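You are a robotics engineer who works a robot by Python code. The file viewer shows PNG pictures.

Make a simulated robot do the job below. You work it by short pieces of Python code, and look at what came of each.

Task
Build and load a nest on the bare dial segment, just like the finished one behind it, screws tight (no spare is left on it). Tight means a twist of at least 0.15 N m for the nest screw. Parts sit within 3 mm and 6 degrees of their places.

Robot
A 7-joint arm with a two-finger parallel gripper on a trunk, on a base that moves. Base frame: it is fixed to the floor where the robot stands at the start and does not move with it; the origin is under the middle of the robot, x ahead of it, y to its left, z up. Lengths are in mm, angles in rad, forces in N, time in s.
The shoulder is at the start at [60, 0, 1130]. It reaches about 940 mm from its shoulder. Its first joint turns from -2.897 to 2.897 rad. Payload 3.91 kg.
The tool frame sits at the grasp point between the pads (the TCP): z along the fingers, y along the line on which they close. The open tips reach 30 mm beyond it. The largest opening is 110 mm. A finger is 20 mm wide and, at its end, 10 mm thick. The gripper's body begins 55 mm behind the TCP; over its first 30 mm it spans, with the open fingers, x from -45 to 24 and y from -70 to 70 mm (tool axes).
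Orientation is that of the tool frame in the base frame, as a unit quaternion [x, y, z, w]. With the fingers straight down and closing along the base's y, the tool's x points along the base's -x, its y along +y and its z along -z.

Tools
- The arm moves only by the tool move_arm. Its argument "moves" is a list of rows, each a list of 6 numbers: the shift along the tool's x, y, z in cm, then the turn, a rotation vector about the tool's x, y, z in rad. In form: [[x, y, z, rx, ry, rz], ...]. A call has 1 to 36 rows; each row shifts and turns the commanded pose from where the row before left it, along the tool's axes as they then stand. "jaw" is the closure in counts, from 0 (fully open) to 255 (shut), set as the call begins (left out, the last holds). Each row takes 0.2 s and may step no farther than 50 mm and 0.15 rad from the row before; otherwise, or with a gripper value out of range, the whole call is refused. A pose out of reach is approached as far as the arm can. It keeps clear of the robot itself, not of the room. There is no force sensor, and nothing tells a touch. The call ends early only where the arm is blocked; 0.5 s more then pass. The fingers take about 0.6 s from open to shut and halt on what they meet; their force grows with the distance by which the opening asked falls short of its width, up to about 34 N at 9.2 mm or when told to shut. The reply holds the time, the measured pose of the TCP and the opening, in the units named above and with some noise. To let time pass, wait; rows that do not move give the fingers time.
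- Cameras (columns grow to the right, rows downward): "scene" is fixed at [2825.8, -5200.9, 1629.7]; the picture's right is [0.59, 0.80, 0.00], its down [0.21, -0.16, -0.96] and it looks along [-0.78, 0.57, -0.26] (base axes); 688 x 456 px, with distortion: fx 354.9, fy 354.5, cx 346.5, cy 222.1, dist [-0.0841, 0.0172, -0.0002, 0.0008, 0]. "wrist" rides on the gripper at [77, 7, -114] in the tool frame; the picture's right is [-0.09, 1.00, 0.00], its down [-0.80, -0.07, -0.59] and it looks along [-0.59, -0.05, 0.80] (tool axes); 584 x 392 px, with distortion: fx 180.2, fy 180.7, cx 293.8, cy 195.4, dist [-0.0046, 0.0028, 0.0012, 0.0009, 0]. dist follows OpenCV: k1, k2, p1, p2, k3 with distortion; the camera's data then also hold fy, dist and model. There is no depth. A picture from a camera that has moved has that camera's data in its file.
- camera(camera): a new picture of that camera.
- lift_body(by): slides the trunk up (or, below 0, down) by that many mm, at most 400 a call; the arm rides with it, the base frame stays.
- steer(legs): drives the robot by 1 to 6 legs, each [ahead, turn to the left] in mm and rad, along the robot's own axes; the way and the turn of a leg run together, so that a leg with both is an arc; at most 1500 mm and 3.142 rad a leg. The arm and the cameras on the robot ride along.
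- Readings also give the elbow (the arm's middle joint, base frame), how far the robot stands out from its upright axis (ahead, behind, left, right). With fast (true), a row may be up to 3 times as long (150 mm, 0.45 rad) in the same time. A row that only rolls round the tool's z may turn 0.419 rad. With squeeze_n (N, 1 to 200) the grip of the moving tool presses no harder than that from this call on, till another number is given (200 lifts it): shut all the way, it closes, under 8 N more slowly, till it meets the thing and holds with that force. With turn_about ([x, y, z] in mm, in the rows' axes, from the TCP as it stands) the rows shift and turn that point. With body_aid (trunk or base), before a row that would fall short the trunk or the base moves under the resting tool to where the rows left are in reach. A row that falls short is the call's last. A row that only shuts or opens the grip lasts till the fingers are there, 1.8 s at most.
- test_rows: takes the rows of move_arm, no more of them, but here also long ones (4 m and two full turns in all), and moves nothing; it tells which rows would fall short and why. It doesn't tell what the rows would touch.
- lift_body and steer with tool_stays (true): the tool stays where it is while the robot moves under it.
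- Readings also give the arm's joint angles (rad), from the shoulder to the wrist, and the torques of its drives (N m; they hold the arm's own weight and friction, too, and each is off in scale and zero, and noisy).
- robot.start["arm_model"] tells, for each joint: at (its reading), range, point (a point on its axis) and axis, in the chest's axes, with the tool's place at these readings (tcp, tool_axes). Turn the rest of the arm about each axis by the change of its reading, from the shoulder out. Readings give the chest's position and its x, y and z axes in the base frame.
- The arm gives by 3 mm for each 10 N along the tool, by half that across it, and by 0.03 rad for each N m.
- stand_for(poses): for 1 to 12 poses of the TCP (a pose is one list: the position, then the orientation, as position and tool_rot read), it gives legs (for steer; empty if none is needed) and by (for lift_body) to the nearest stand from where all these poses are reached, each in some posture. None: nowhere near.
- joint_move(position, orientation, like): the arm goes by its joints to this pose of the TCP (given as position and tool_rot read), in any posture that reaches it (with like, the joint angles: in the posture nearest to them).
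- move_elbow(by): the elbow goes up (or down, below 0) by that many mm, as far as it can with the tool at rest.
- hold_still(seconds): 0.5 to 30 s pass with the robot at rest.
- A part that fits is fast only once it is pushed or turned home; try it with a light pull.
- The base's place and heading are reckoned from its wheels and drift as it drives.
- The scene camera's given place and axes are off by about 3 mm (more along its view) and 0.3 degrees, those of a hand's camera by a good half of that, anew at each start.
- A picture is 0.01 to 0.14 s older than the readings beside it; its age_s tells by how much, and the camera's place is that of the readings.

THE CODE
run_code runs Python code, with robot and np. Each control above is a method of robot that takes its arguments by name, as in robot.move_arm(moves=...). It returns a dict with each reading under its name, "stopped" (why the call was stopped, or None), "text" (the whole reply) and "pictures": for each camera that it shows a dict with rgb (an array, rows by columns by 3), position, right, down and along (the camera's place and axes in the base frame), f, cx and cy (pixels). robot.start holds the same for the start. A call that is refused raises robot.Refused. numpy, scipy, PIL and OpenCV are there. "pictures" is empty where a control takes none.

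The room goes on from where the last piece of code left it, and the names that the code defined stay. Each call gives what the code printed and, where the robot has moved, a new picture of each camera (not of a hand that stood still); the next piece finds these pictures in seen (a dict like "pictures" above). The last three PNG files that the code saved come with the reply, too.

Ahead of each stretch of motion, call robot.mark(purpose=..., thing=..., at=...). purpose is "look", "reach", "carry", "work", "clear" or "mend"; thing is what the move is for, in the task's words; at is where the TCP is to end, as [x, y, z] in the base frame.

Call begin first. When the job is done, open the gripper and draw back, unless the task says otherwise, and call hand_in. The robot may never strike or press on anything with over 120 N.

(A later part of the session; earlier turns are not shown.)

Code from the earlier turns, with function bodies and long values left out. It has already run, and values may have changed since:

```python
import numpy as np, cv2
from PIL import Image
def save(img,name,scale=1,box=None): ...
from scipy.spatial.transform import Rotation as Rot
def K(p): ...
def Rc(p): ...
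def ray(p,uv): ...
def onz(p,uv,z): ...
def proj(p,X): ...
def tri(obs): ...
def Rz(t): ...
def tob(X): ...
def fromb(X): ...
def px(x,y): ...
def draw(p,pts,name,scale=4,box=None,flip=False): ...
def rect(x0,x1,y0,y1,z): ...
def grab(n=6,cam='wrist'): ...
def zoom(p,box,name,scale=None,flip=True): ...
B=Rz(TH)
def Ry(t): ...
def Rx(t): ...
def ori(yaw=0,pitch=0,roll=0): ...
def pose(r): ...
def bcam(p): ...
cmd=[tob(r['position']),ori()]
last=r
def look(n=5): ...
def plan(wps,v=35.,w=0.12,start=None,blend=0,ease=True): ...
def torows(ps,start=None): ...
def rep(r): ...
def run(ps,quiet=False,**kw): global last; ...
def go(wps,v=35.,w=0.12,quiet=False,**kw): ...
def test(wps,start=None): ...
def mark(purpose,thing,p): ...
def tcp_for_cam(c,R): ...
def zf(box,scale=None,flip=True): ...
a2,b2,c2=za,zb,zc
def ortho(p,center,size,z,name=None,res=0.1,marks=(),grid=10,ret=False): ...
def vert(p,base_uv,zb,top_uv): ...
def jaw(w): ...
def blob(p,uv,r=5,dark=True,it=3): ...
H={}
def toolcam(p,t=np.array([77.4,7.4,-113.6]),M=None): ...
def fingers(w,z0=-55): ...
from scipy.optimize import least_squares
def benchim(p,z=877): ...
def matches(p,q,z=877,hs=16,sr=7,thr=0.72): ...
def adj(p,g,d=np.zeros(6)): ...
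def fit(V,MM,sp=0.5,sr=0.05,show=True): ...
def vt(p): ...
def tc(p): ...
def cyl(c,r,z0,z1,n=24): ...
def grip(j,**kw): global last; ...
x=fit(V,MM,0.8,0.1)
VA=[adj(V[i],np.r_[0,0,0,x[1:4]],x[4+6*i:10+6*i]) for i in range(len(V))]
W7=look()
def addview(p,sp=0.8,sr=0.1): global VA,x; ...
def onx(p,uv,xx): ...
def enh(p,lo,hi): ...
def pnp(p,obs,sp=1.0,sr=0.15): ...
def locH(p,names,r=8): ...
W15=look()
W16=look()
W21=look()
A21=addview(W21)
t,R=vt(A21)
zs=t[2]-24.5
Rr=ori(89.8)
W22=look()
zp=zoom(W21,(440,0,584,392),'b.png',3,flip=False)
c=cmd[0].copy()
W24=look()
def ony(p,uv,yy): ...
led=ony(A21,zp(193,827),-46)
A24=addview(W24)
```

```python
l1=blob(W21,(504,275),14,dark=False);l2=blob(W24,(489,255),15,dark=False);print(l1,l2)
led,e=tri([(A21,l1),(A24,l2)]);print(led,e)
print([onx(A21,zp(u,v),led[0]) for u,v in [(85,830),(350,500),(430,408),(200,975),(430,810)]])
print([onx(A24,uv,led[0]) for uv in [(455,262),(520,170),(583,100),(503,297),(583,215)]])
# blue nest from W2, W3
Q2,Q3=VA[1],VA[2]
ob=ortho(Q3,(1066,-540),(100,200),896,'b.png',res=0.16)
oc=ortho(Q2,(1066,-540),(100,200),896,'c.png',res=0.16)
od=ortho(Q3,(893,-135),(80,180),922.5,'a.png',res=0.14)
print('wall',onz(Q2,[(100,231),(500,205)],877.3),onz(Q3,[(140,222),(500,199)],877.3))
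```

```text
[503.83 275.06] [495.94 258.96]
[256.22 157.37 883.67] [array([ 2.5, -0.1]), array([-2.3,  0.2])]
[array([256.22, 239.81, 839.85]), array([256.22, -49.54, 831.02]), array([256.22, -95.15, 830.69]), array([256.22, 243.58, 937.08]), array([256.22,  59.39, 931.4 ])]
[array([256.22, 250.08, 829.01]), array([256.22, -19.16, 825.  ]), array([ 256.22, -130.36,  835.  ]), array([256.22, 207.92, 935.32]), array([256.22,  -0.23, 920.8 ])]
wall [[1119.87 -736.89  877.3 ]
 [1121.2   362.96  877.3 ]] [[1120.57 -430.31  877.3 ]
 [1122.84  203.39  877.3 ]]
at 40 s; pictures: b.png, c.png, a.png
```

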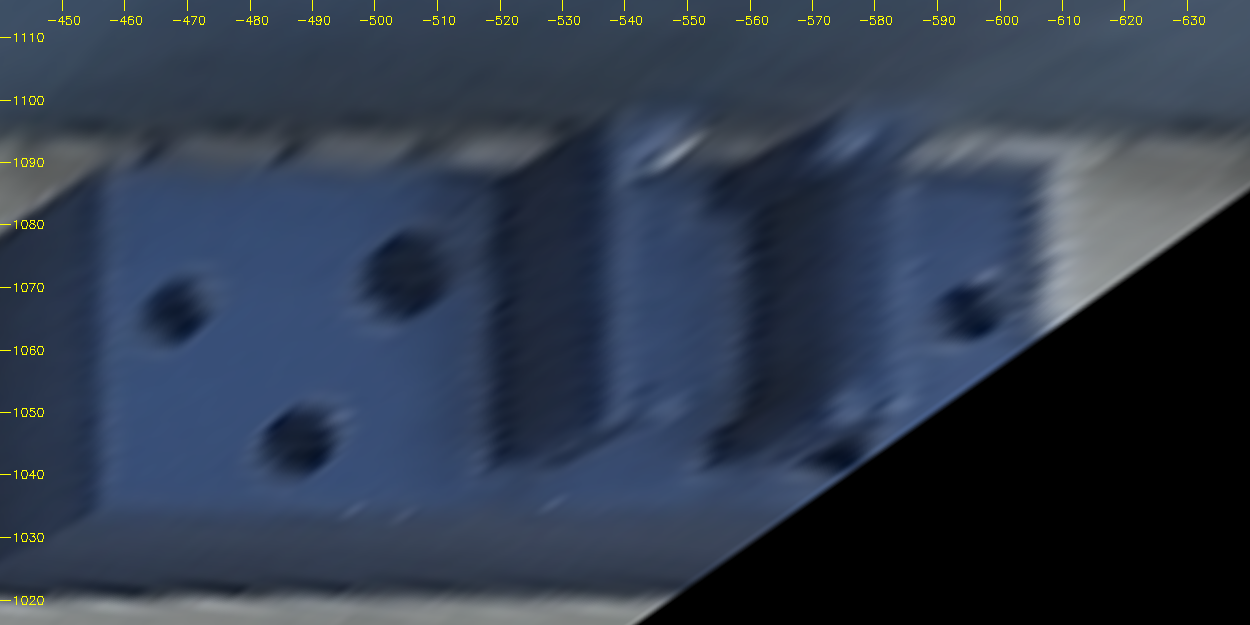

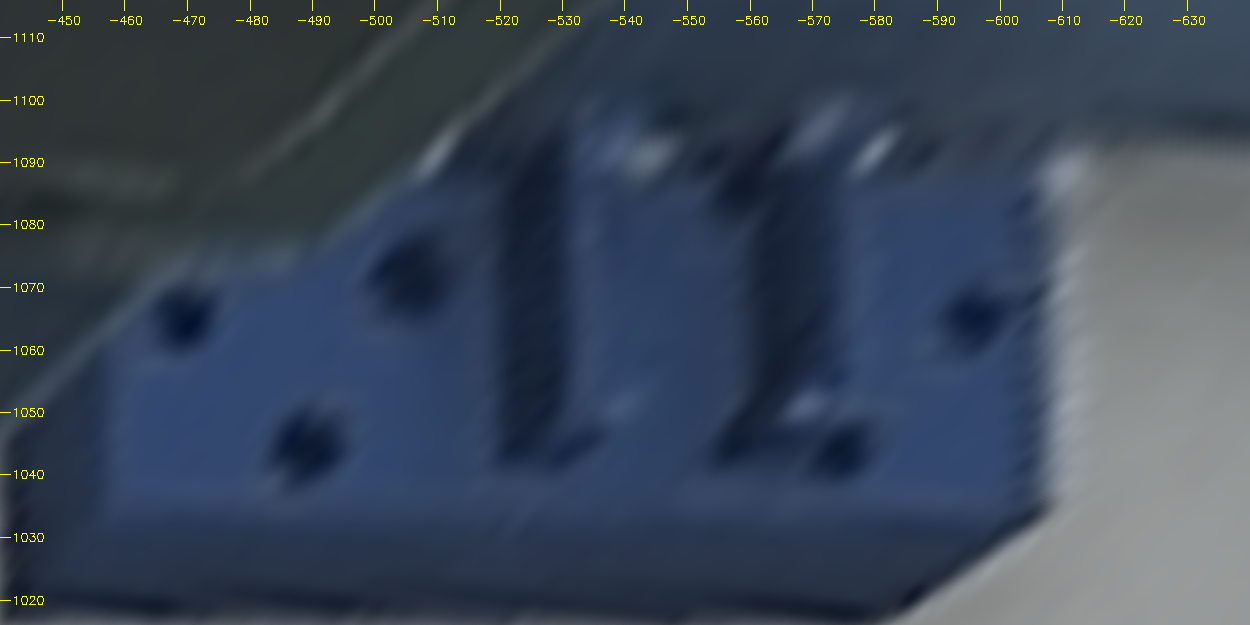

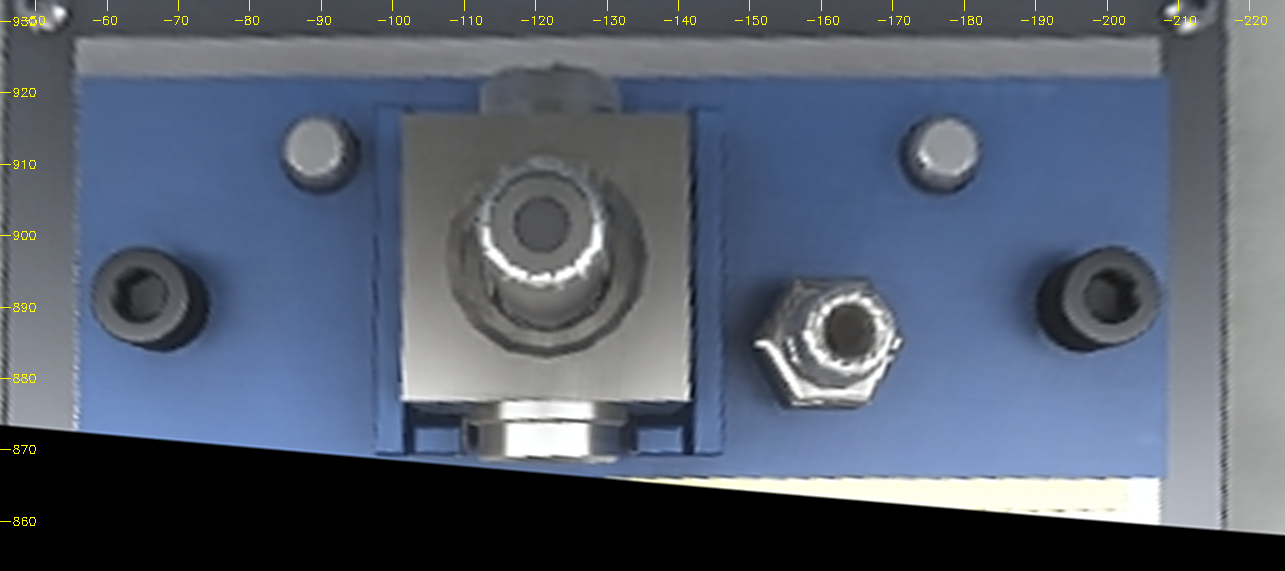

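```python
def bright(p,box):
    x0,y0,x1,y1=box;g=p['rgb'][y0:y1,x0:x1].astype(float).mean(2);w=np.clip(g-140,0,None);yy,xx=np.mgrid[y0:y1,x0:x1]
    return np.array([(w*xx).sum(),(w*yy).sum()])/w.sum()
l1=bright(W21,(492,263,517,287));l2=bright(W24,(478,243,500,268));print(l1,l2)
led,e=tri([(A21,l1),(A24,l2)]);print(led,e)
print([onx(A21,zp(u,v),led[0]) for u,v in [(85,830),(350,500),(430,408),(200,975),(430,810)]])
print([onx(A24,uv,led[0]) for uv in [(455,262),(520,170),(583,100),(503,297),(583,215)]])
print(robot.start['arm_model'])
save(W24['rgb'][:,400:],'a.png',3)
S1=seen['scene'];save(S1['rgb'],'b.png',8,(480,115,590,250))
```

```text
[503.84 274.62] [488.56 255.17]
[333.62  85.86 920.4 ] [array([ 0., -0.]), array([-0.,  0.])]
[array([333.62, 148.8 , 887.64]), array([333.62, -81.82, 880.6 ]), array([ 333.62, -118.18,  880.34]), array([333.62, 151.81, 965.14]), array([333.62,   4.99, 960.61])]
[array([333.62, 158.32, 885.47]), array([333.62, -56.64, 882.27]), array([ 333.62, -145.41,  890.25]), array([333.62, 124.66, 970.35]), array([333.62, -41.52, 958.75])]
{'at': [0.32568, 0.12113, -0.05707, 1.97205, 0.00785, 1.04877, -0.38607], 'range': [[-2.86234, 2.86234], [-1.46608, 2.05949], [-2.56563, 2.56563], [0.03491, 2.56563], [-2.86234, 2.86234], [-2.00713, 2.00713], [-3.00197, 3.00197]], 'point': [[60.0, 0.0, -159.9], [60.0, 0.0, 0.1], [73.0, -4.5, 113.2], [138.3, -28.8, 372.7], [245.8, -72.2, 349.6], [436.9, -149.9, 230.9], [436.9, -149.9, 160.9]], 'axis': [[0.0, 0.0, -1.0], [0.32, 0.9474, 0.0], [0.1145, -0.0387, 0.9927], [0.3731, 0.9278, -0.0069], [0.8029, -0.3265, -0.4988], [0.3767, 0.9263, 0.0], [-0.0001, 0.0, -1.0]], 'slides': [False, False, False, False, False, False, False], 'tcp': [436.8, -149.9, 25.9], 'tool_axes': [[-1.0, 0.0002, 0.0001], [0.0002, 1.0, 0.0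], [-0.0001, 0.0, -1.0]]}
at 40 s; pictures: a.png, b.png
```

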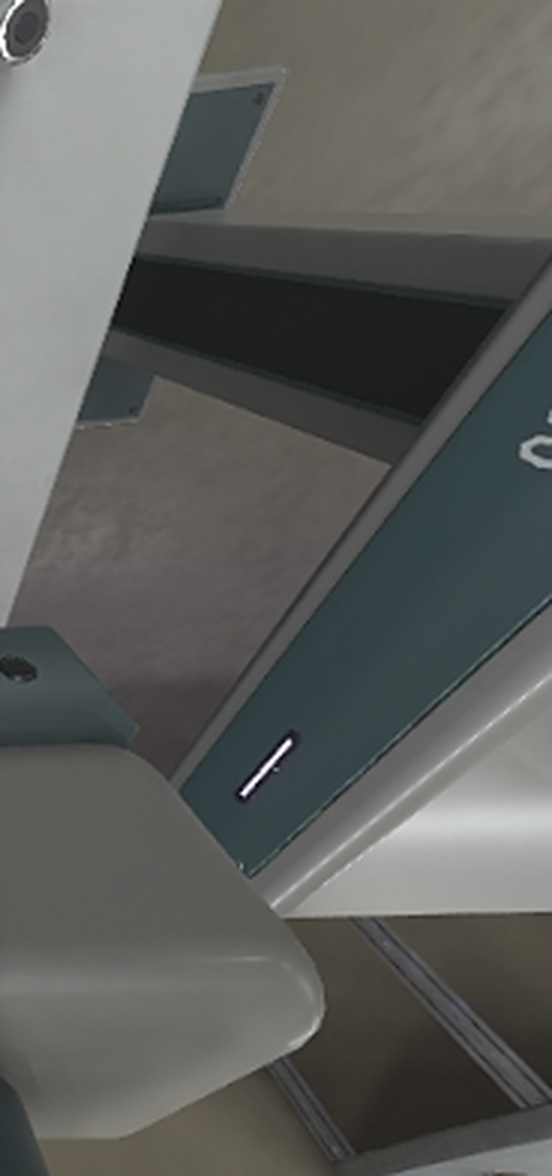

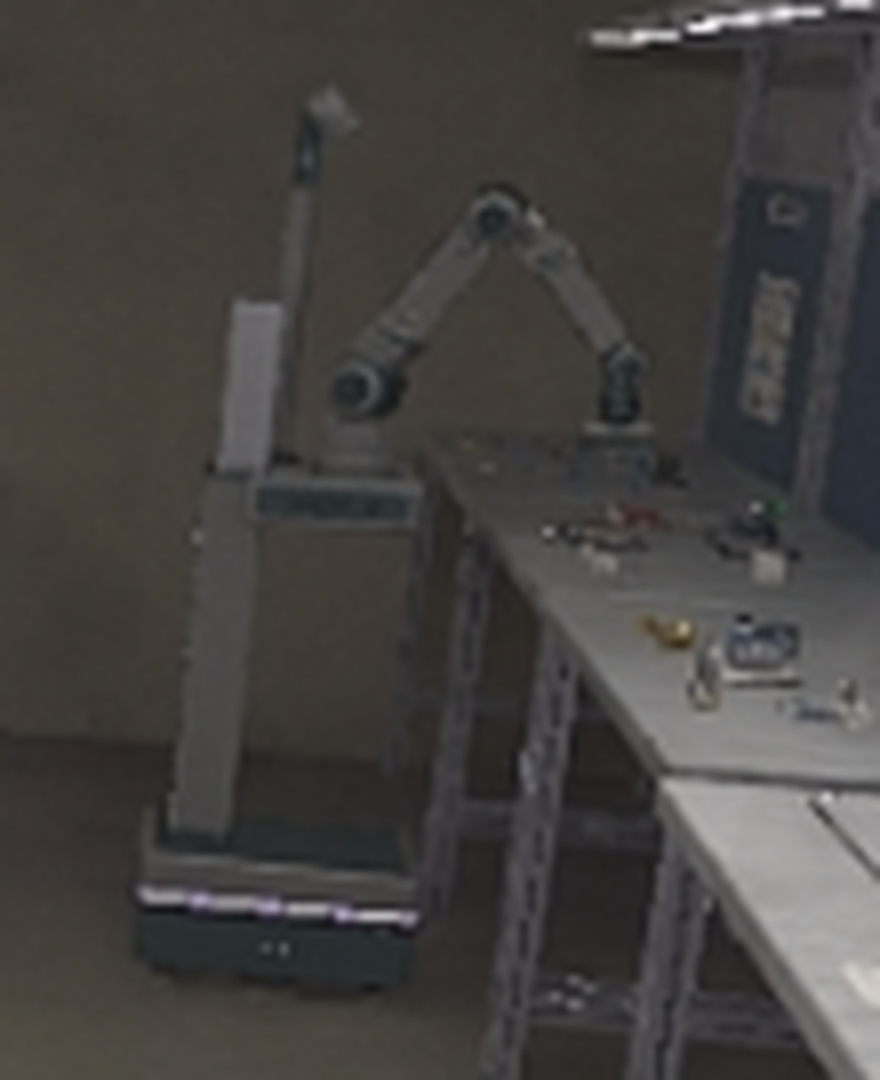

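```python
ka=zoom(W15,(0,245,160,385),'a.png')
kb=zoom(W16,(0,245,160,385),'b.png')
kc=zoom(W7,(0,245,160,385),'c.png')
A15=addview(W15)
```

```text
matches 292 z 877.2745290969107 corr [-0.78  0.31  0.51 -0.02  0.04  0.07] vt [ 664.33 -175.56  952.64] raw [ 665.17 -176.13  952.19] read [ 664.16 -178.6   953.8 ] cmd [ 663.75 -177.17  952.5 ]
at 40 s; pictures: a.png, b.png, c.png
```

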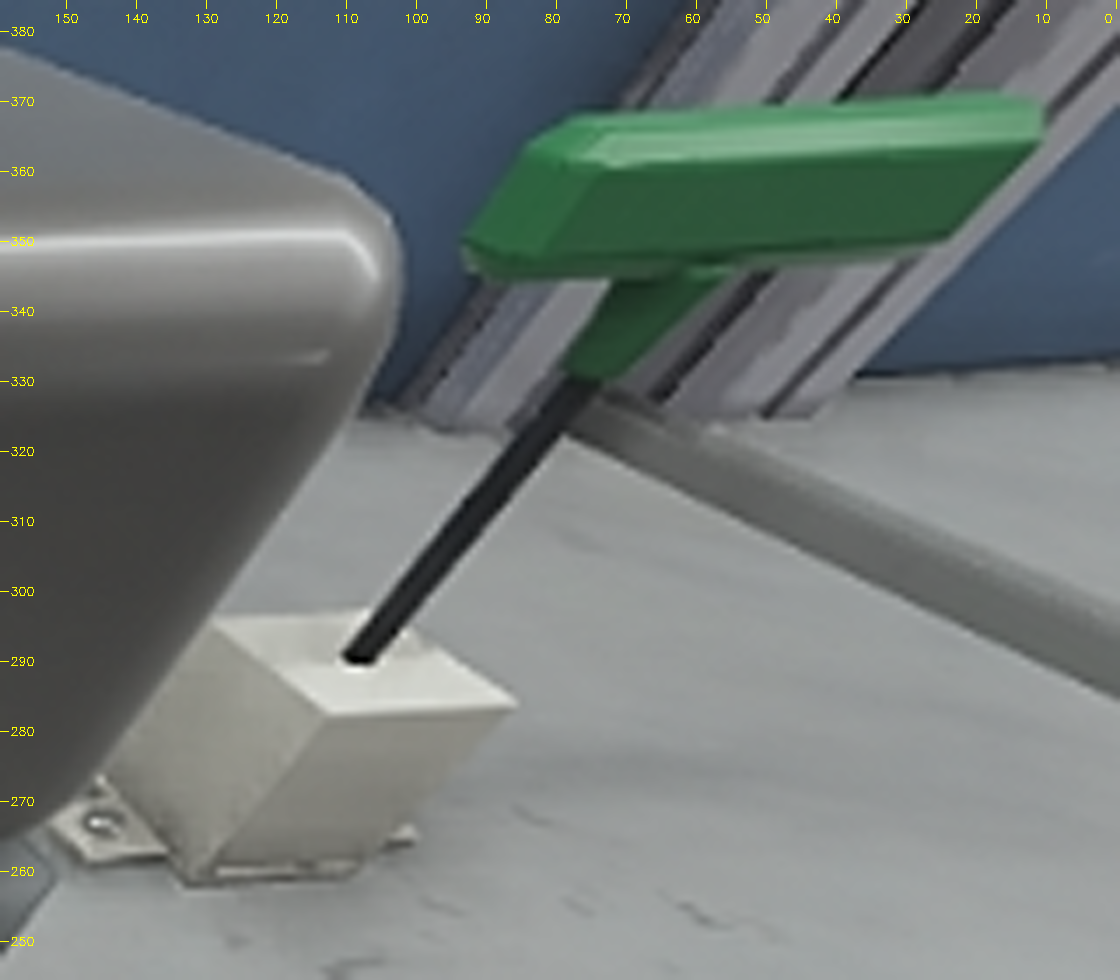

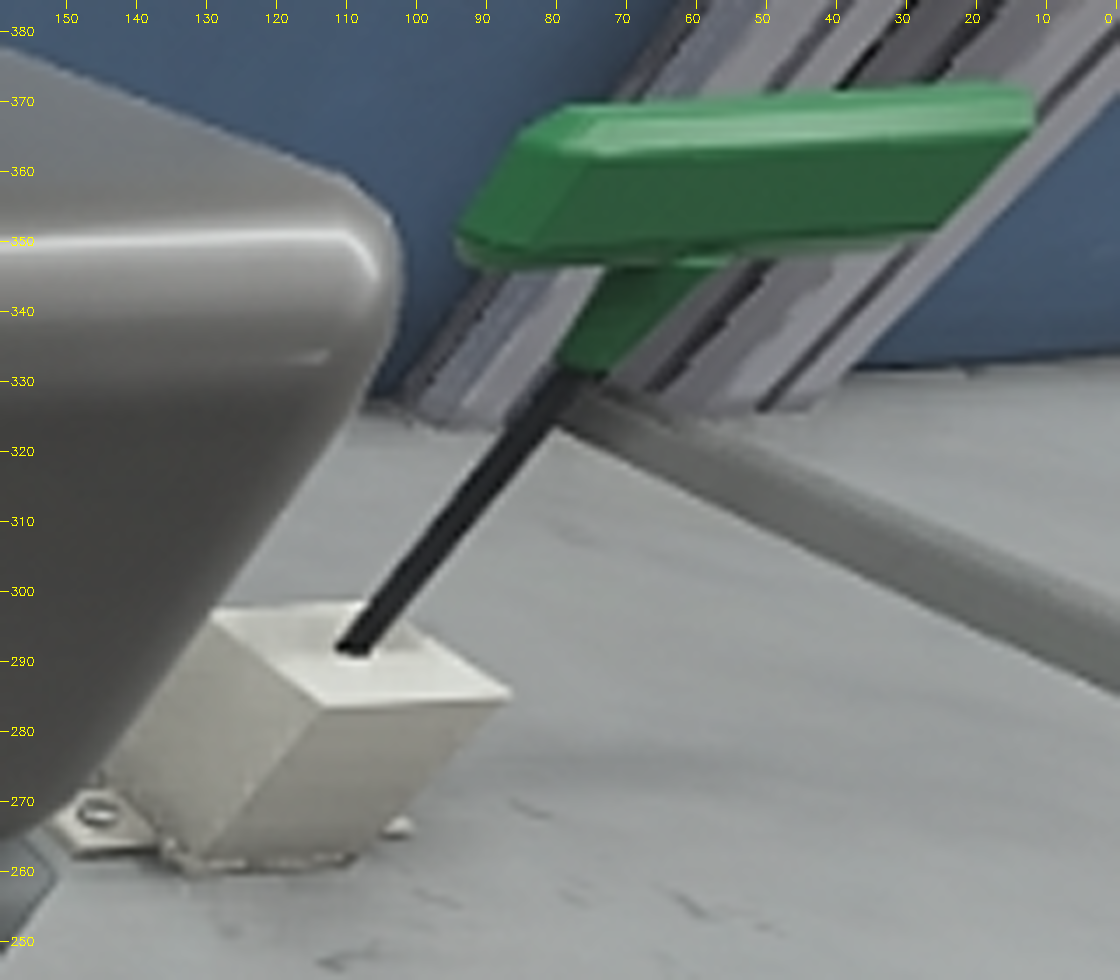

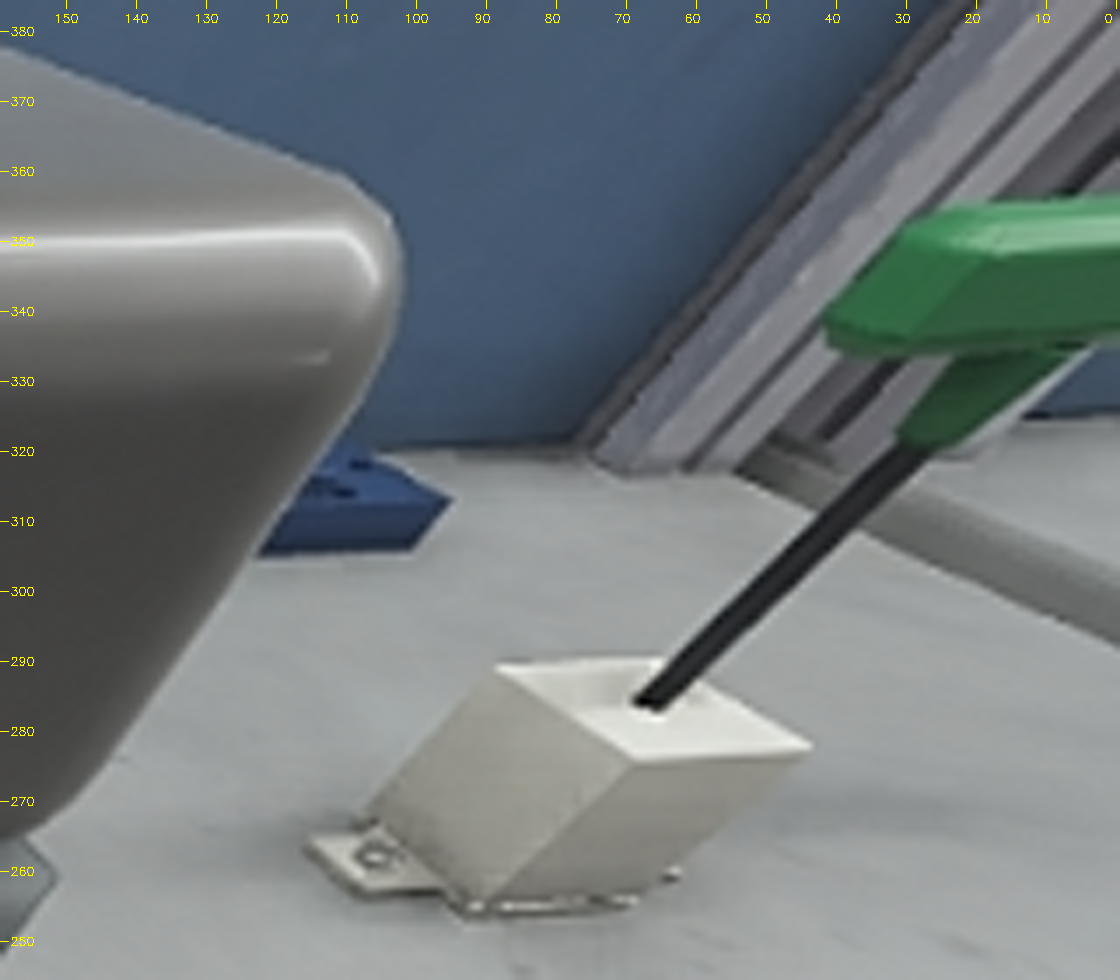

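```python
A15=VA[-1];A7=VA[6];Q2=VA[1]
KH,e=tri([(A15,ka(358,659)),(A7,kc(648,704)),(Q2,b2(737,488))]);print('hole',KH,e)
print('block corner',tri([(A15,ka(328,715)),(A7,kc(637,760)),(Q2,b2(738,572))]))
print('neck',tri([(A15,ka(586,375)),(A7,kc(922,440)),(Q2,b2(925,345))]))
for n,uv in dict(topL=(590,122),topR=(1025,100),frontTopL=(605,165),frontBotL=(545,258),frontTopR=(1043,140),frontBotR=(945,238)).items():
    print(n,onx(A15,ka(*uv),KH[0]-(0 if n[0]=='t' else 9)))
```

```text
hole [ 854.12 -492.62  921.22] [array([-0. ,  0.1]), array([-0.1, -0.1]), array([0.1, 0. ])]
block corner (array([ 831.24, -468.99,  921.38]), [array([-0.1, -0. ]), array([0.2, 0. ]), array([-0.1, -0. ])])
neck (array([ 853.6 , -491.33,  975.37]), [array([-0.4,  0.2]), array([ 0.1, -0.1]), array([ 0.3, -0. ])])
topL [ 854.12 -453.8  1011.51]
topR [ 854.12 -530.96 1011.13]
frontTopL [ 845.12 -452.63 1007.93]
frontBotL [ 845.12 -454.46  995.91]
frontTopR [ 845.12 -529.05 1007.87]
frontBotR [ 845.12 -528.39  995.61]
at 40 s; pictures: none, as the robot has not moved
```

```python
tgt=np.array([690.,-105,1090])
mark("reach","blue nest",[1056,-542,928])
go([(tgt,ori(0,16))],v=45,w=0.14,jaw=jaw(64))
before=last
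r=robot.steer(legs=[[-60,-1.571],[341,0],[173,1.571]]);last=r
print(r['text'])
def chest(r): return tob(r['chest position']),B.T@np.array(r['chest axes']).T
def rebase(before,after):
    c0,R0_=chest(before);c1,R1=chest(after);dR=R1@R0_.T
    yaw=np.arctan2(dR[1,0],dR[0,0]);dR=Rz(yaw)
    cmd[0]=c1+dR@(cmd[0]-c0);cmd[1]=dR@cmd[1];print('base',c1,np.degrees(yaw))
rebase(before,r);rep(r)
W25=look()
save(W25['rgb'][::-1,::-1],'b.png',2.5)
```

```text
t 43.2 tcp [ 688.85 -105.81 1091.1 ] err [-1.15 -0.81  1.1 ] rot err deg [-0.04  0.02  0.1 ] w 64.0 stopped None
   q [0.25, 0.237, 0.122, 2.058, 0.017, 0.574, -0.148] tau [-1.04, -12.06, 1.32, -8.6, 0.15, -0.28, -0.01] chest z 1129.4
time: 53.1
position: [894.0, -61.0, 1089.8]
tool_rot: [-0.266, 0.954, 0.037, 0.134]
width: 64.0
joint angles: [0.246, 0.239, 0.12, 2.056, 0.016, 0.572, -0.145]
joint torques: [-0.67, -12.1, 1.11, -8.58, 0.27, -0.31, -0.09]
elbow: [585.4, -213.5, 1489.4]
trunk travel left (down, up): [-575.0, 35.0]
robot x, y, heading: [412.7, -287.1, 0.544]
stands out: [553.0, 252.0, 258.0, 258.0]
chest position: [414.3, -284.4, 1129.8]
chest axes: [[0.8549, 0.5187, -0.0001], [-0.5187, 0.8549, -0.0001], [0.0001, 0.0001, 1.0]]
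base [ 208.21 -457.36 1129.8 ] 0.17491800305145694
t 53.1 tcp [ 734.4  -513.43 1089.8 ] err [-1.03  0.79 -0.6 ] rot err deg [-0.04  0.02 -0.08] w 64.0 stopped None
   q [0.246, 0.239, 0.12, 2.056, 0.016, 0.572, -0.145] tau [-0.67, -12.1, 1.11, -8.58, 0.27, -0.31, -0.09] chest z 1129.8
at 53 s; pictures: scene, wrist, b.png
```

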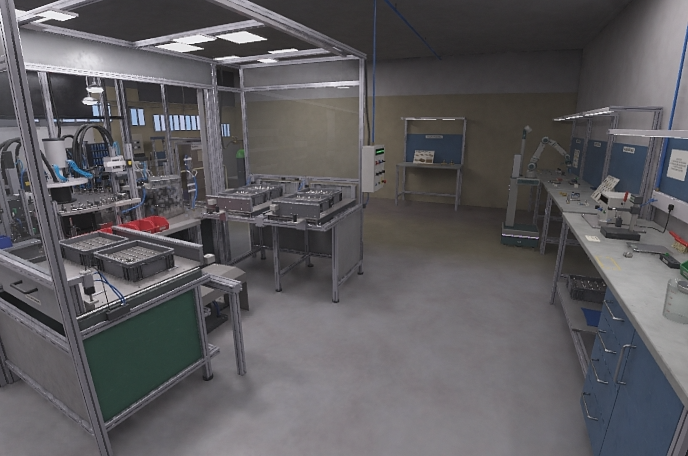

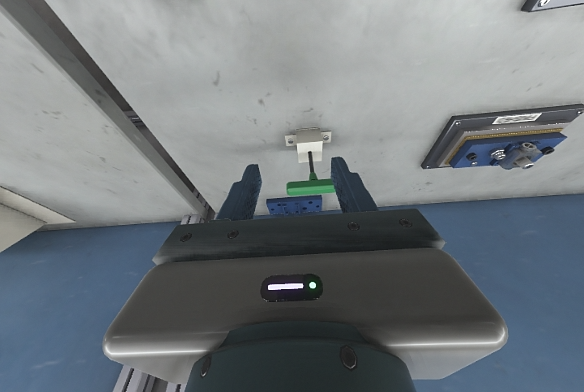

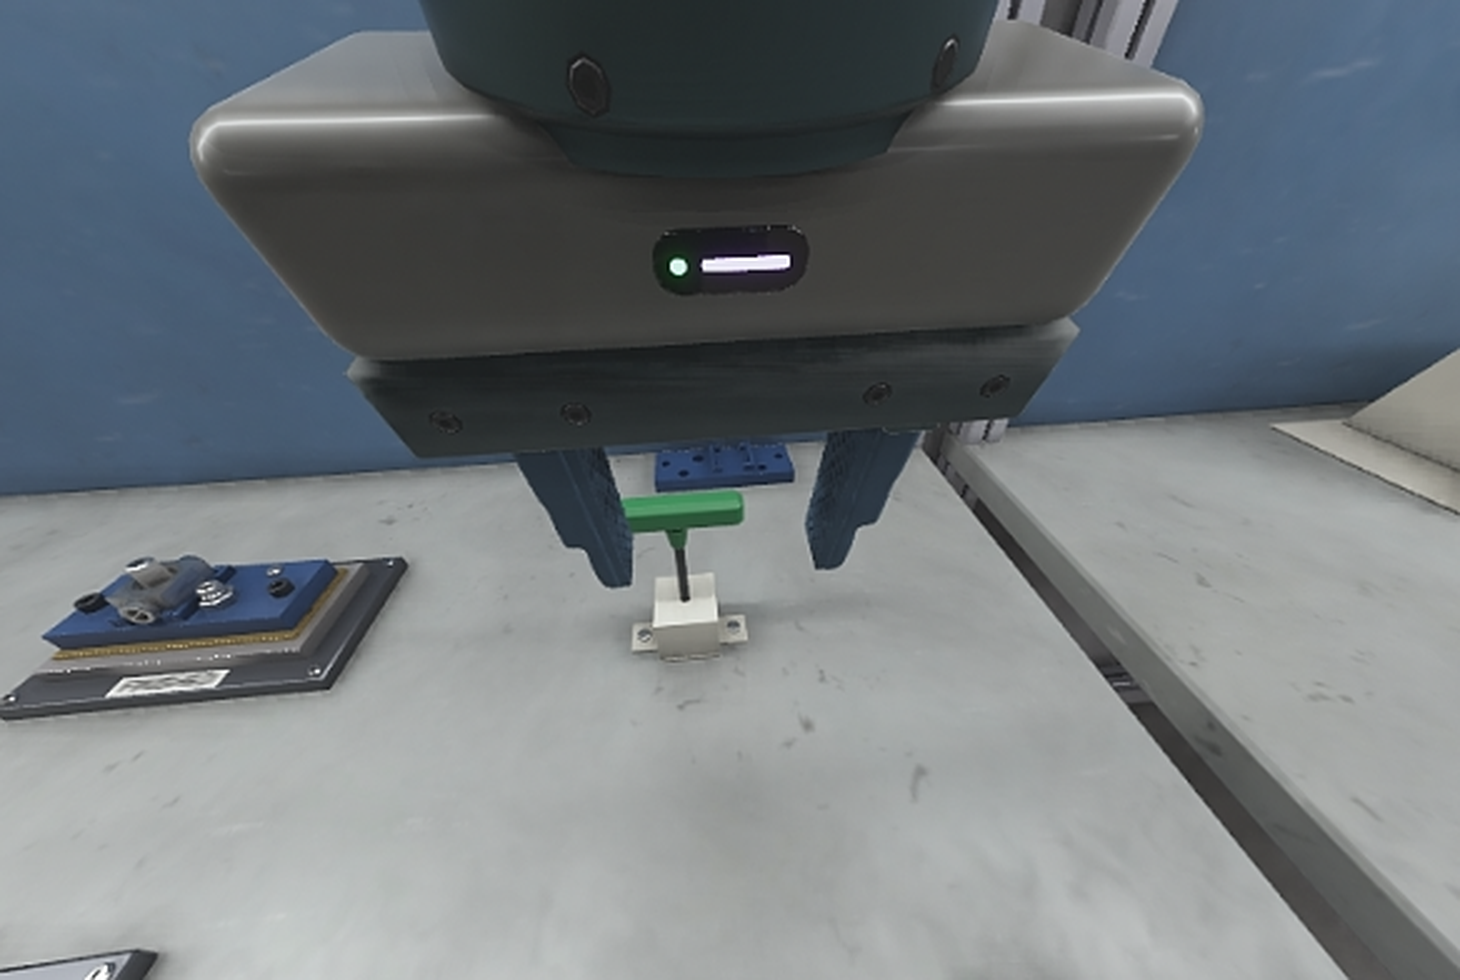

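```python
za=zoom(W25,(255,115,345,225),'a.png');zb=zoom(W25,(410,95,584,180),'b.png')
im,A,L=ortho(W25,(800,-230),(660,1200),877.3,res=1.0,ret=True)
im2,A,L=ortho(VA[1],(800,-230),(660,1200),877.3,res=1.0,ret=True)
Image.fromarray(np.vstack([im,im2])).save('c.png')
```

```text
at 53 s; pictures: a.png, b.png, c.png
```

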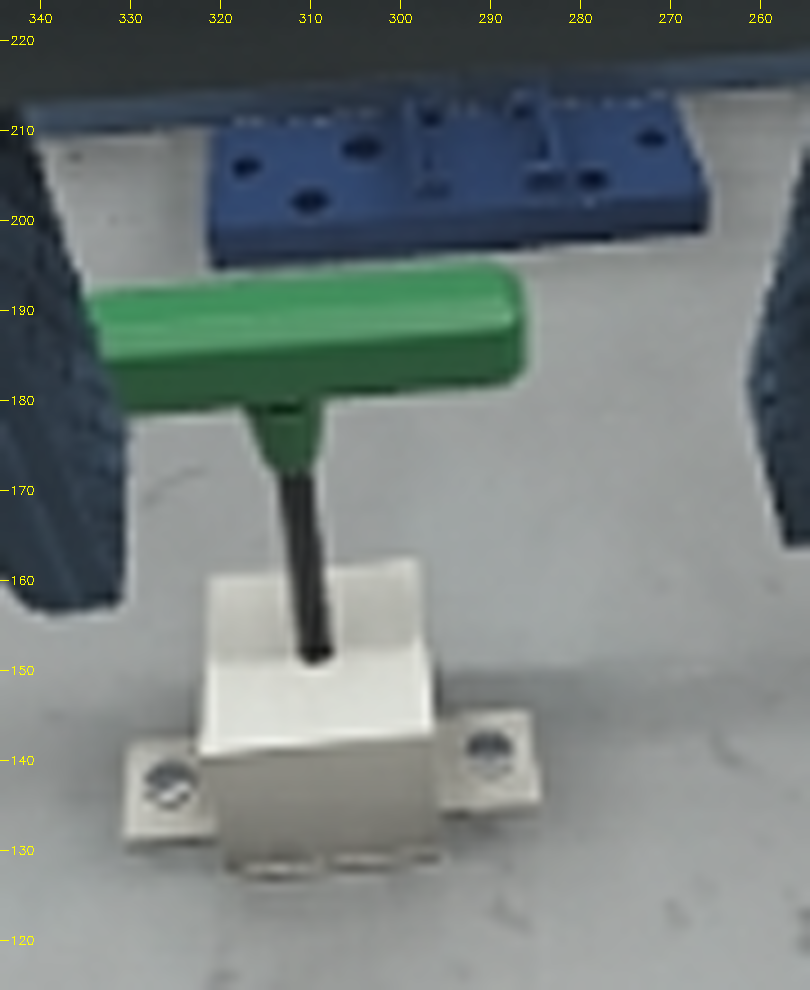

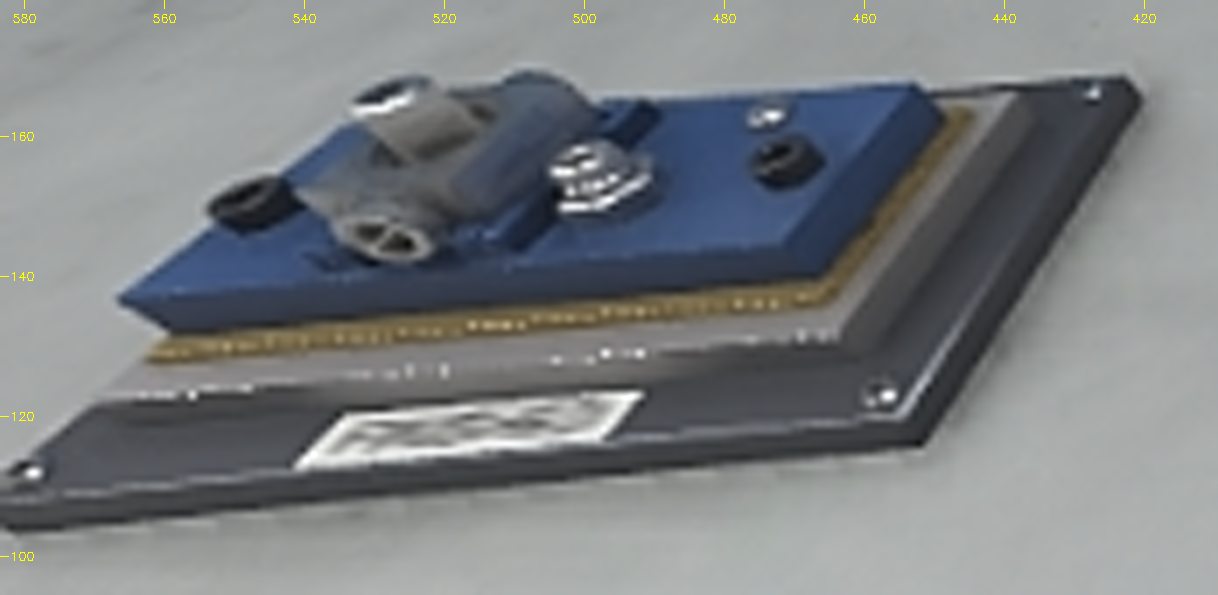

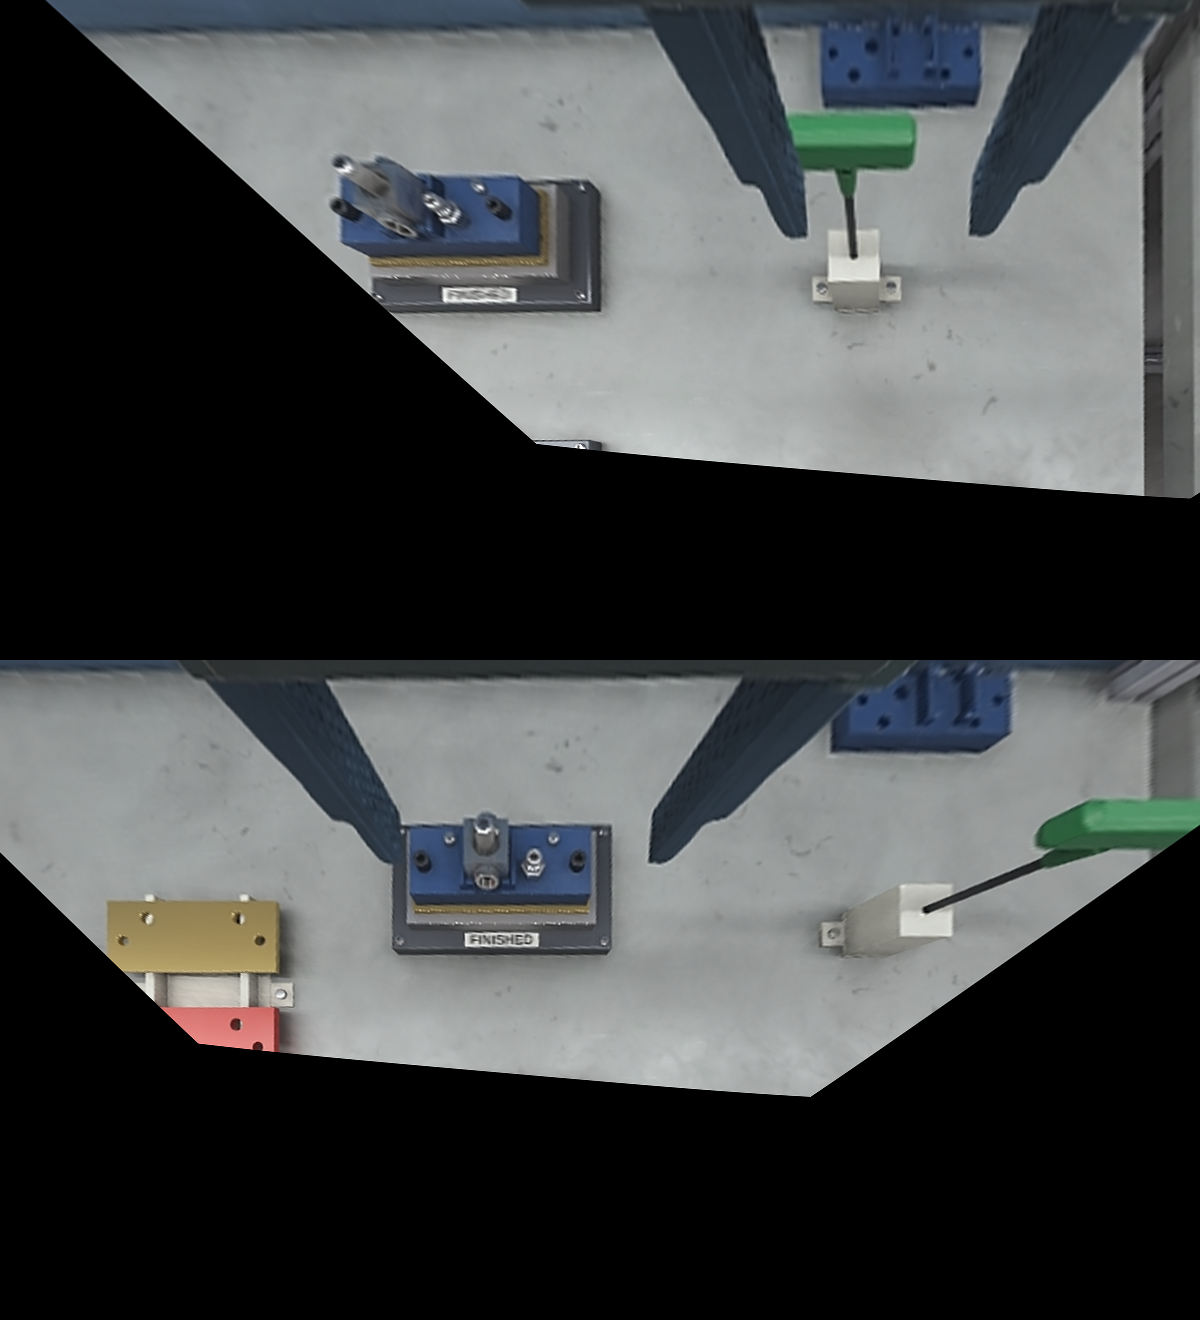

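```python
def shiftcam(p,dR,T):
    q=dict(p);q['position']=dR@p['position']+T
    for k in ('right','down','along'): q[k]=dR@p[k]
    if 'tcp' in p: q['tcp']=dR@p['tcp']+T;q['R']=dR@p['R'];q['cmd']=(dR@p['cmd'][0]+T,dR@p['cmd'][1])
    return q
P0=shiftcam(W25,np.eye(3),np.array([16,-8,0.]))
ob_=[]
for i in (0,1,2,3,4,6):
    m=matches(VA[i],P0)
    ob_+=[(onz(VA[i],[a],x[0])[0],b) for a,b in m]
print(len(ob_));XX=np.array([o[0] for o in ob_]);UU=np.array([o[1] for o in ob_])
g=np.r_[0,0,0,x[1:4]]
s_=least_squares(lambda d:np.r_[(proj(adj(P0,g,d),XX)-UU).ravel()/0.3,d[2]/0.8,d[3:5]/0.1],np.zeros(6),loss='soft_l1');print(s_.x,np.median(abs(s_.fun))*.3)
dR=Rz(np.radians(s_.x[5]));Tt=P0['position']+np.r_[s_.x[:2],0]-dR@W25['position']
B=B@dR.T;OFF=Tt.copy();print(dR,OFF)
def tob(X): return np.array(X)@B+OFF
def fromb(X): return (np.array(X)-OFF)@B.T
def bcam(p):
    q=dict(p);q['position']=tob(p['position'])
    for k in ('right','down','along'): q[k]=np.array(p[k])@B
    return q
cmd[0]=dR@cmd[0]+Tt;cmd[1]=dR@cmd[1]
W25=shiftcam(W25,dR,Tt);rep(last);print('chest',chest(last)[0])
A25=addview(W25)
def tcp_for_tip(tip,R,pt=(0,0,30)): return np.array(tip,float)-R@np.array(pt,float)
for ph in (12,14,16,18,20,22):
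    R=ori(0,ph);p=tcp_for_tip([1055,-542,897],R,(10,0,30));print(ph,p,end=' ');test([(p+[-25,0,110],R),(p,R)])
```

```text
330
[-1.03  3.43  0.69  0.    0.02 -0.42] 0.10773916374415649
[[ 1.    0.01  0.  ]
 [-0.01  1.    0.  ]
 [ 0.    0.    1.  ]] [18.66  0.    0.  ]
t 53.1 tcp [ 749.31 -518.76 1089.8 ] err [-1.03  0.8  -0.6 ] rot err deg [-0.04  0.02 -0.08] w 64.0 stopped None
   q [0.246, 0.239, 0.12, 2.056, 0.016, 0.572, -0.145] tau [-0.67, -12.1, 1.11, -8.58, 0.27, -0.31, -0.09] chest z 1129.8
chest [ 223.54 -458.86 1129.8 ]
matches 581 z 877.244917920582 corr [-0.09  0.08  0.44  0.    0.   -0.  ] vt [ 749.75 -515.05 1090.34] raw [ 749.85 -515.36 1089.93] read [ 749.31 -518.76 1089.8 ] cmd [ 750.33 -519.56 1090.4 ]
12 [1058.54 -542.    928.42] every row is in reach
14 [1057.45 -542.    928.53] every row is in reach
16 [1056.34 -542.    928.59] every row is in reach
18 [1055.24 -542.    928.62] every row is in reach
20 [1054.14 -542.    928.61] every row is in reach
22 [1053.03 -542.    928.56] every row is in reach
at 53 s; pictures: scene, wrist
```

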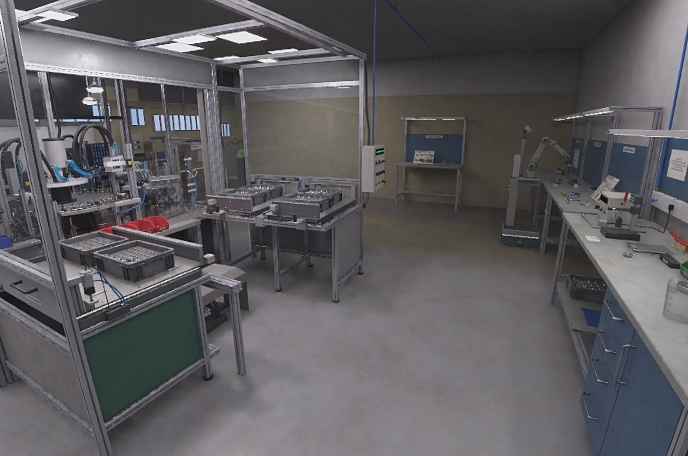

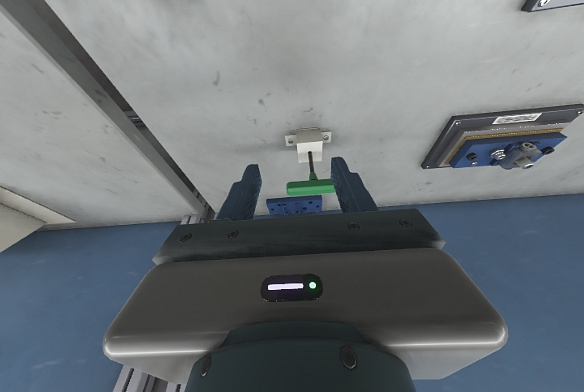

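```python
Rn=ori(0,17);pg=tcp_for_tip([1055,-542,897],Rn,(10,0,30))
off=vt(A25)[0]-cmd[0];print(off)
hov=pg+[-10,-3,36]
Rp=ori(180,17);pp=tcp_for_tip([648,-123,926],Rp,(10,0,30));print(pp)
test([([930,-535,1085],Rn),(hov,Rn),(pg,Rn),(pg+[-20,0,60],Rn),([930,-470,1090],ori(10,17)),([760,-300,1090],ori(100,17)),(pp+[0,0,60],ori(179.9,17)),(pp,Rp)])
mark("reach","blue nest",pg)
go([([930,-537,1085],Rn),([1010,-543,1035],Rn),(hov,Rn)],v=42)
W26=look();A26=addview(W26)
ortho(A26,(1062,-535),(100,190),896,'a.png',res=0.15)
ortho(A26,(1062,-535),(100,190),904,'b.png',res=0.15)
```

```text
[-0.59  4.5  -0.06]
[ 647.21 -123.    957.61]
every row is in reach
t 55.6 tcp [1042.37 -542.79  964.4 ] err [-3.43  2.21 -0.21] rot err deg [-0.09  0.06 -0.15] w 64.0 stopped None
   q [0.141, 1.159, 0.075, 0.77, -0.042, 0.922, -0.103] tau [-0.89, -22.9, 1.28, -10.44, 0.12, -0.35, 0.0] chest z 1129.9
matches 33 z 876.9830002334263 corr [-0.17  0.91  1.64  0.02  0.03  0.13] vt [1042.79 -540.17  965.77] raw [1043.02 -541.51  964.23] read [1042.37 -542.79  964.4 ] cmd [1045.79 -545.    964.61]
at 56 s; pictures: scene, wrist, a.png, b.png
```

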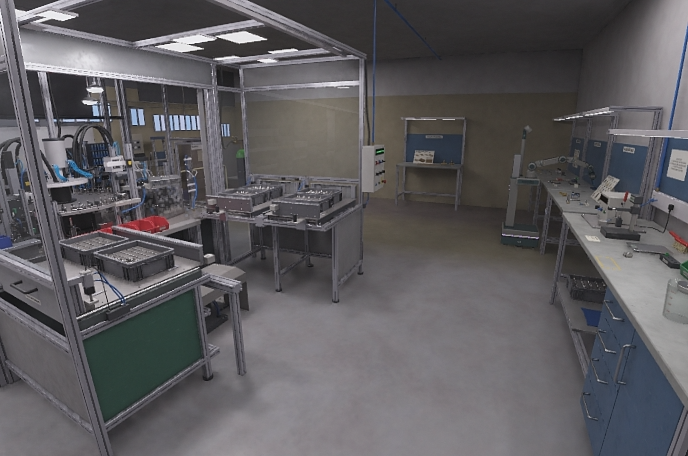

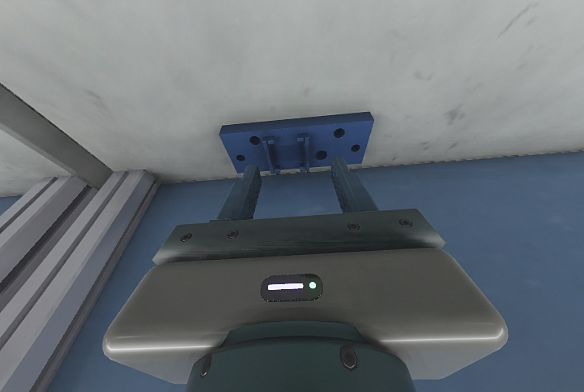

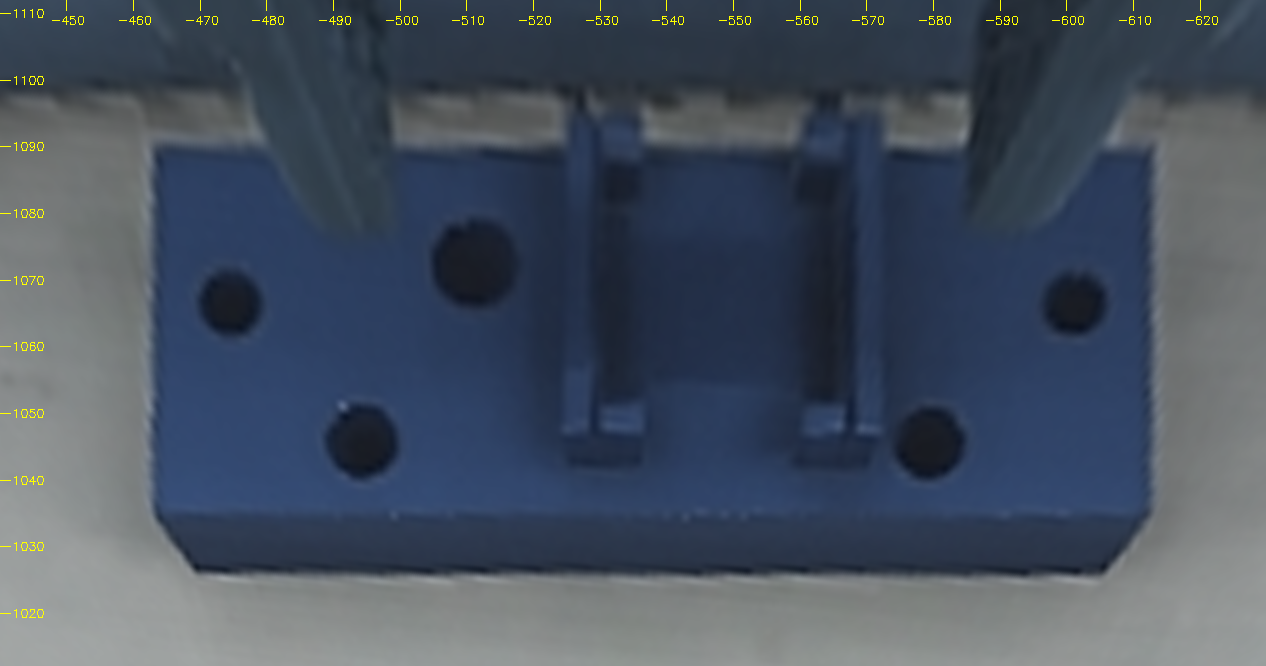

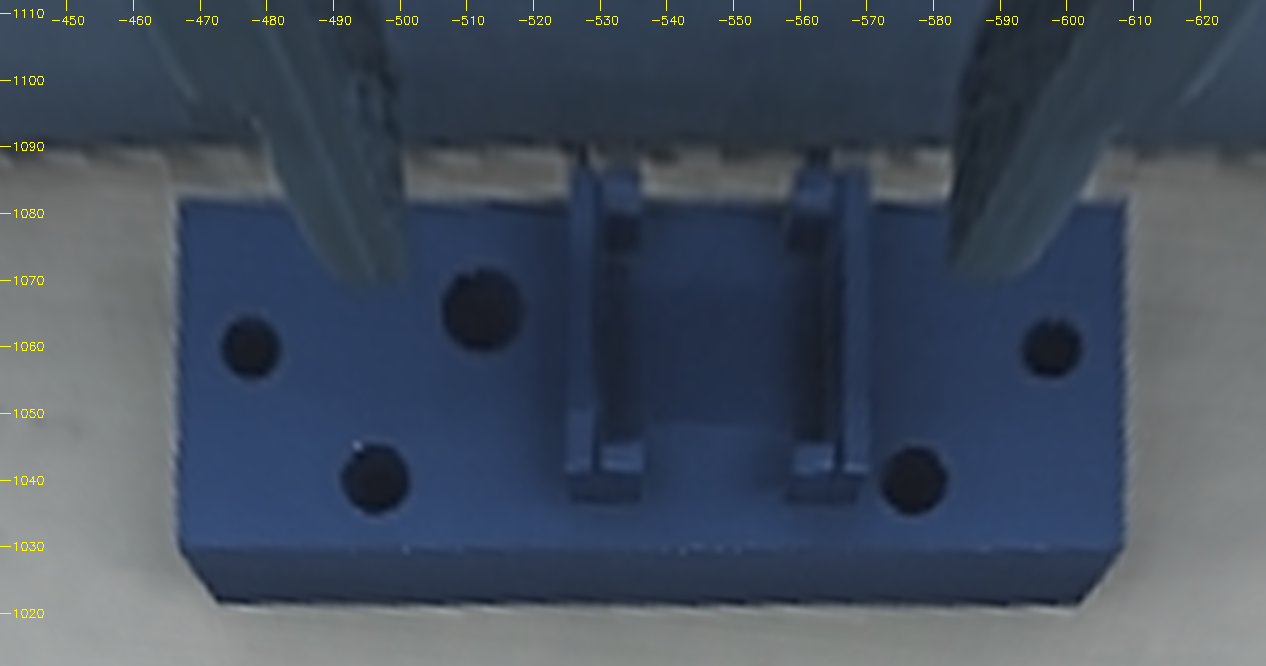

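```python
def blobw(p,X,rad,dark=True,res=0.1,thr=None):
    """centre of a round dark spot, found in the top view at X's height"""
    X=np.array(X,float)
    for i in range(3):
        im,A,L=ortho(p,X[:2],rad*3.4,X[2],res=res,ret=True);g_=im.astype(float).mean(2)
        d=np.hypot(A[:,None]-X[0],L[None]-X[1]);bg=np.median(g_[(d>rad*1.25)&(d<rad*1.6)]);fg=np.median(g_[d<rad*.6])
        w=np.clip(((g_-bg)/(fg-bg)-.3)/.4,0,1)*(d<rad*1.35)
        X=np.array([(w*A[:,None]).sum()/w.sum(),(w*L[None]).sum()/w.sum(),X[2]])
    return X,np.sqrt(w.sum()*res*res/np.pi)
NB={n:blobw(A26,[a,l,896],r_) for n,(a,l,r_) in dict(sR=(1066.4,-474.6,4.6),pR=(1046,-494.3,5.4),pL=(1045.7,-579.6,5.4),sL=(1066.4,-601.3,4.6),fit=(1072.5,-511.2,6.5)).items()}
print(NB)
names=['sL','pL','pR','sR'];HC=np.mean([H[n] for n in names],0)
NM={n:np.r_[(H[n]-HC)[:2],0] for n in names}
def fitnest(p,uvs,z0,yaw0,c0,tilt=0.05):
    def res(d):
        R=Rot.from_rotvec(np.radians([d[4],d[5],0])).as_matrix()@Rz(np.radians(d[3]))
        return np.r_[np.concatenate([(proj(p,d[:3]+R@NM[n])[0]-uv)/0.1 for n,uv in uvs.items()]),d[4]/tilt,d[5]/tilt]
    s_=least_squares(res,np.r_[c0[:2],z0,yaw0,0,0]);print('nest',s_.x,'res px',s_.fun[:-2]*.1);return s_.x
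nx=fitnest(A26,{n:proj(A26,NB[n][0])[0] for n in names},895,180,[1056,-537])
zt=nx[2]
ob=ortho(A26,(1062,-548),(70,80),zt+8,'b.png',res=0.07,grid=5)
```

```text
{'sR': (array([1066.44, -474.59,  896.  ]), np.float64(4.716260475701048)), 'pR': (array([1045.74, -494.42,  896.  ]), np.float64(5.361978913724885)), 'pL': (array([1045.63, -579.19,  896.  ]), np.float64(5.409004695803079)), 'sL': (array([1066.34, -601.18,  896.  ]), np.float64(4.676515086689919)), 'fit': (array([1072.33, -511.49,  896.  ]), np.float64(6.648399531293463))}
nest [1057.21 -537.35  894.5   180.02   -0.02    0.  ] res px [ 0.27  0.06 -0.28 -0.15  0.05  0.04 -0.02  0.05]
at 56 s; pictures: b.png
```

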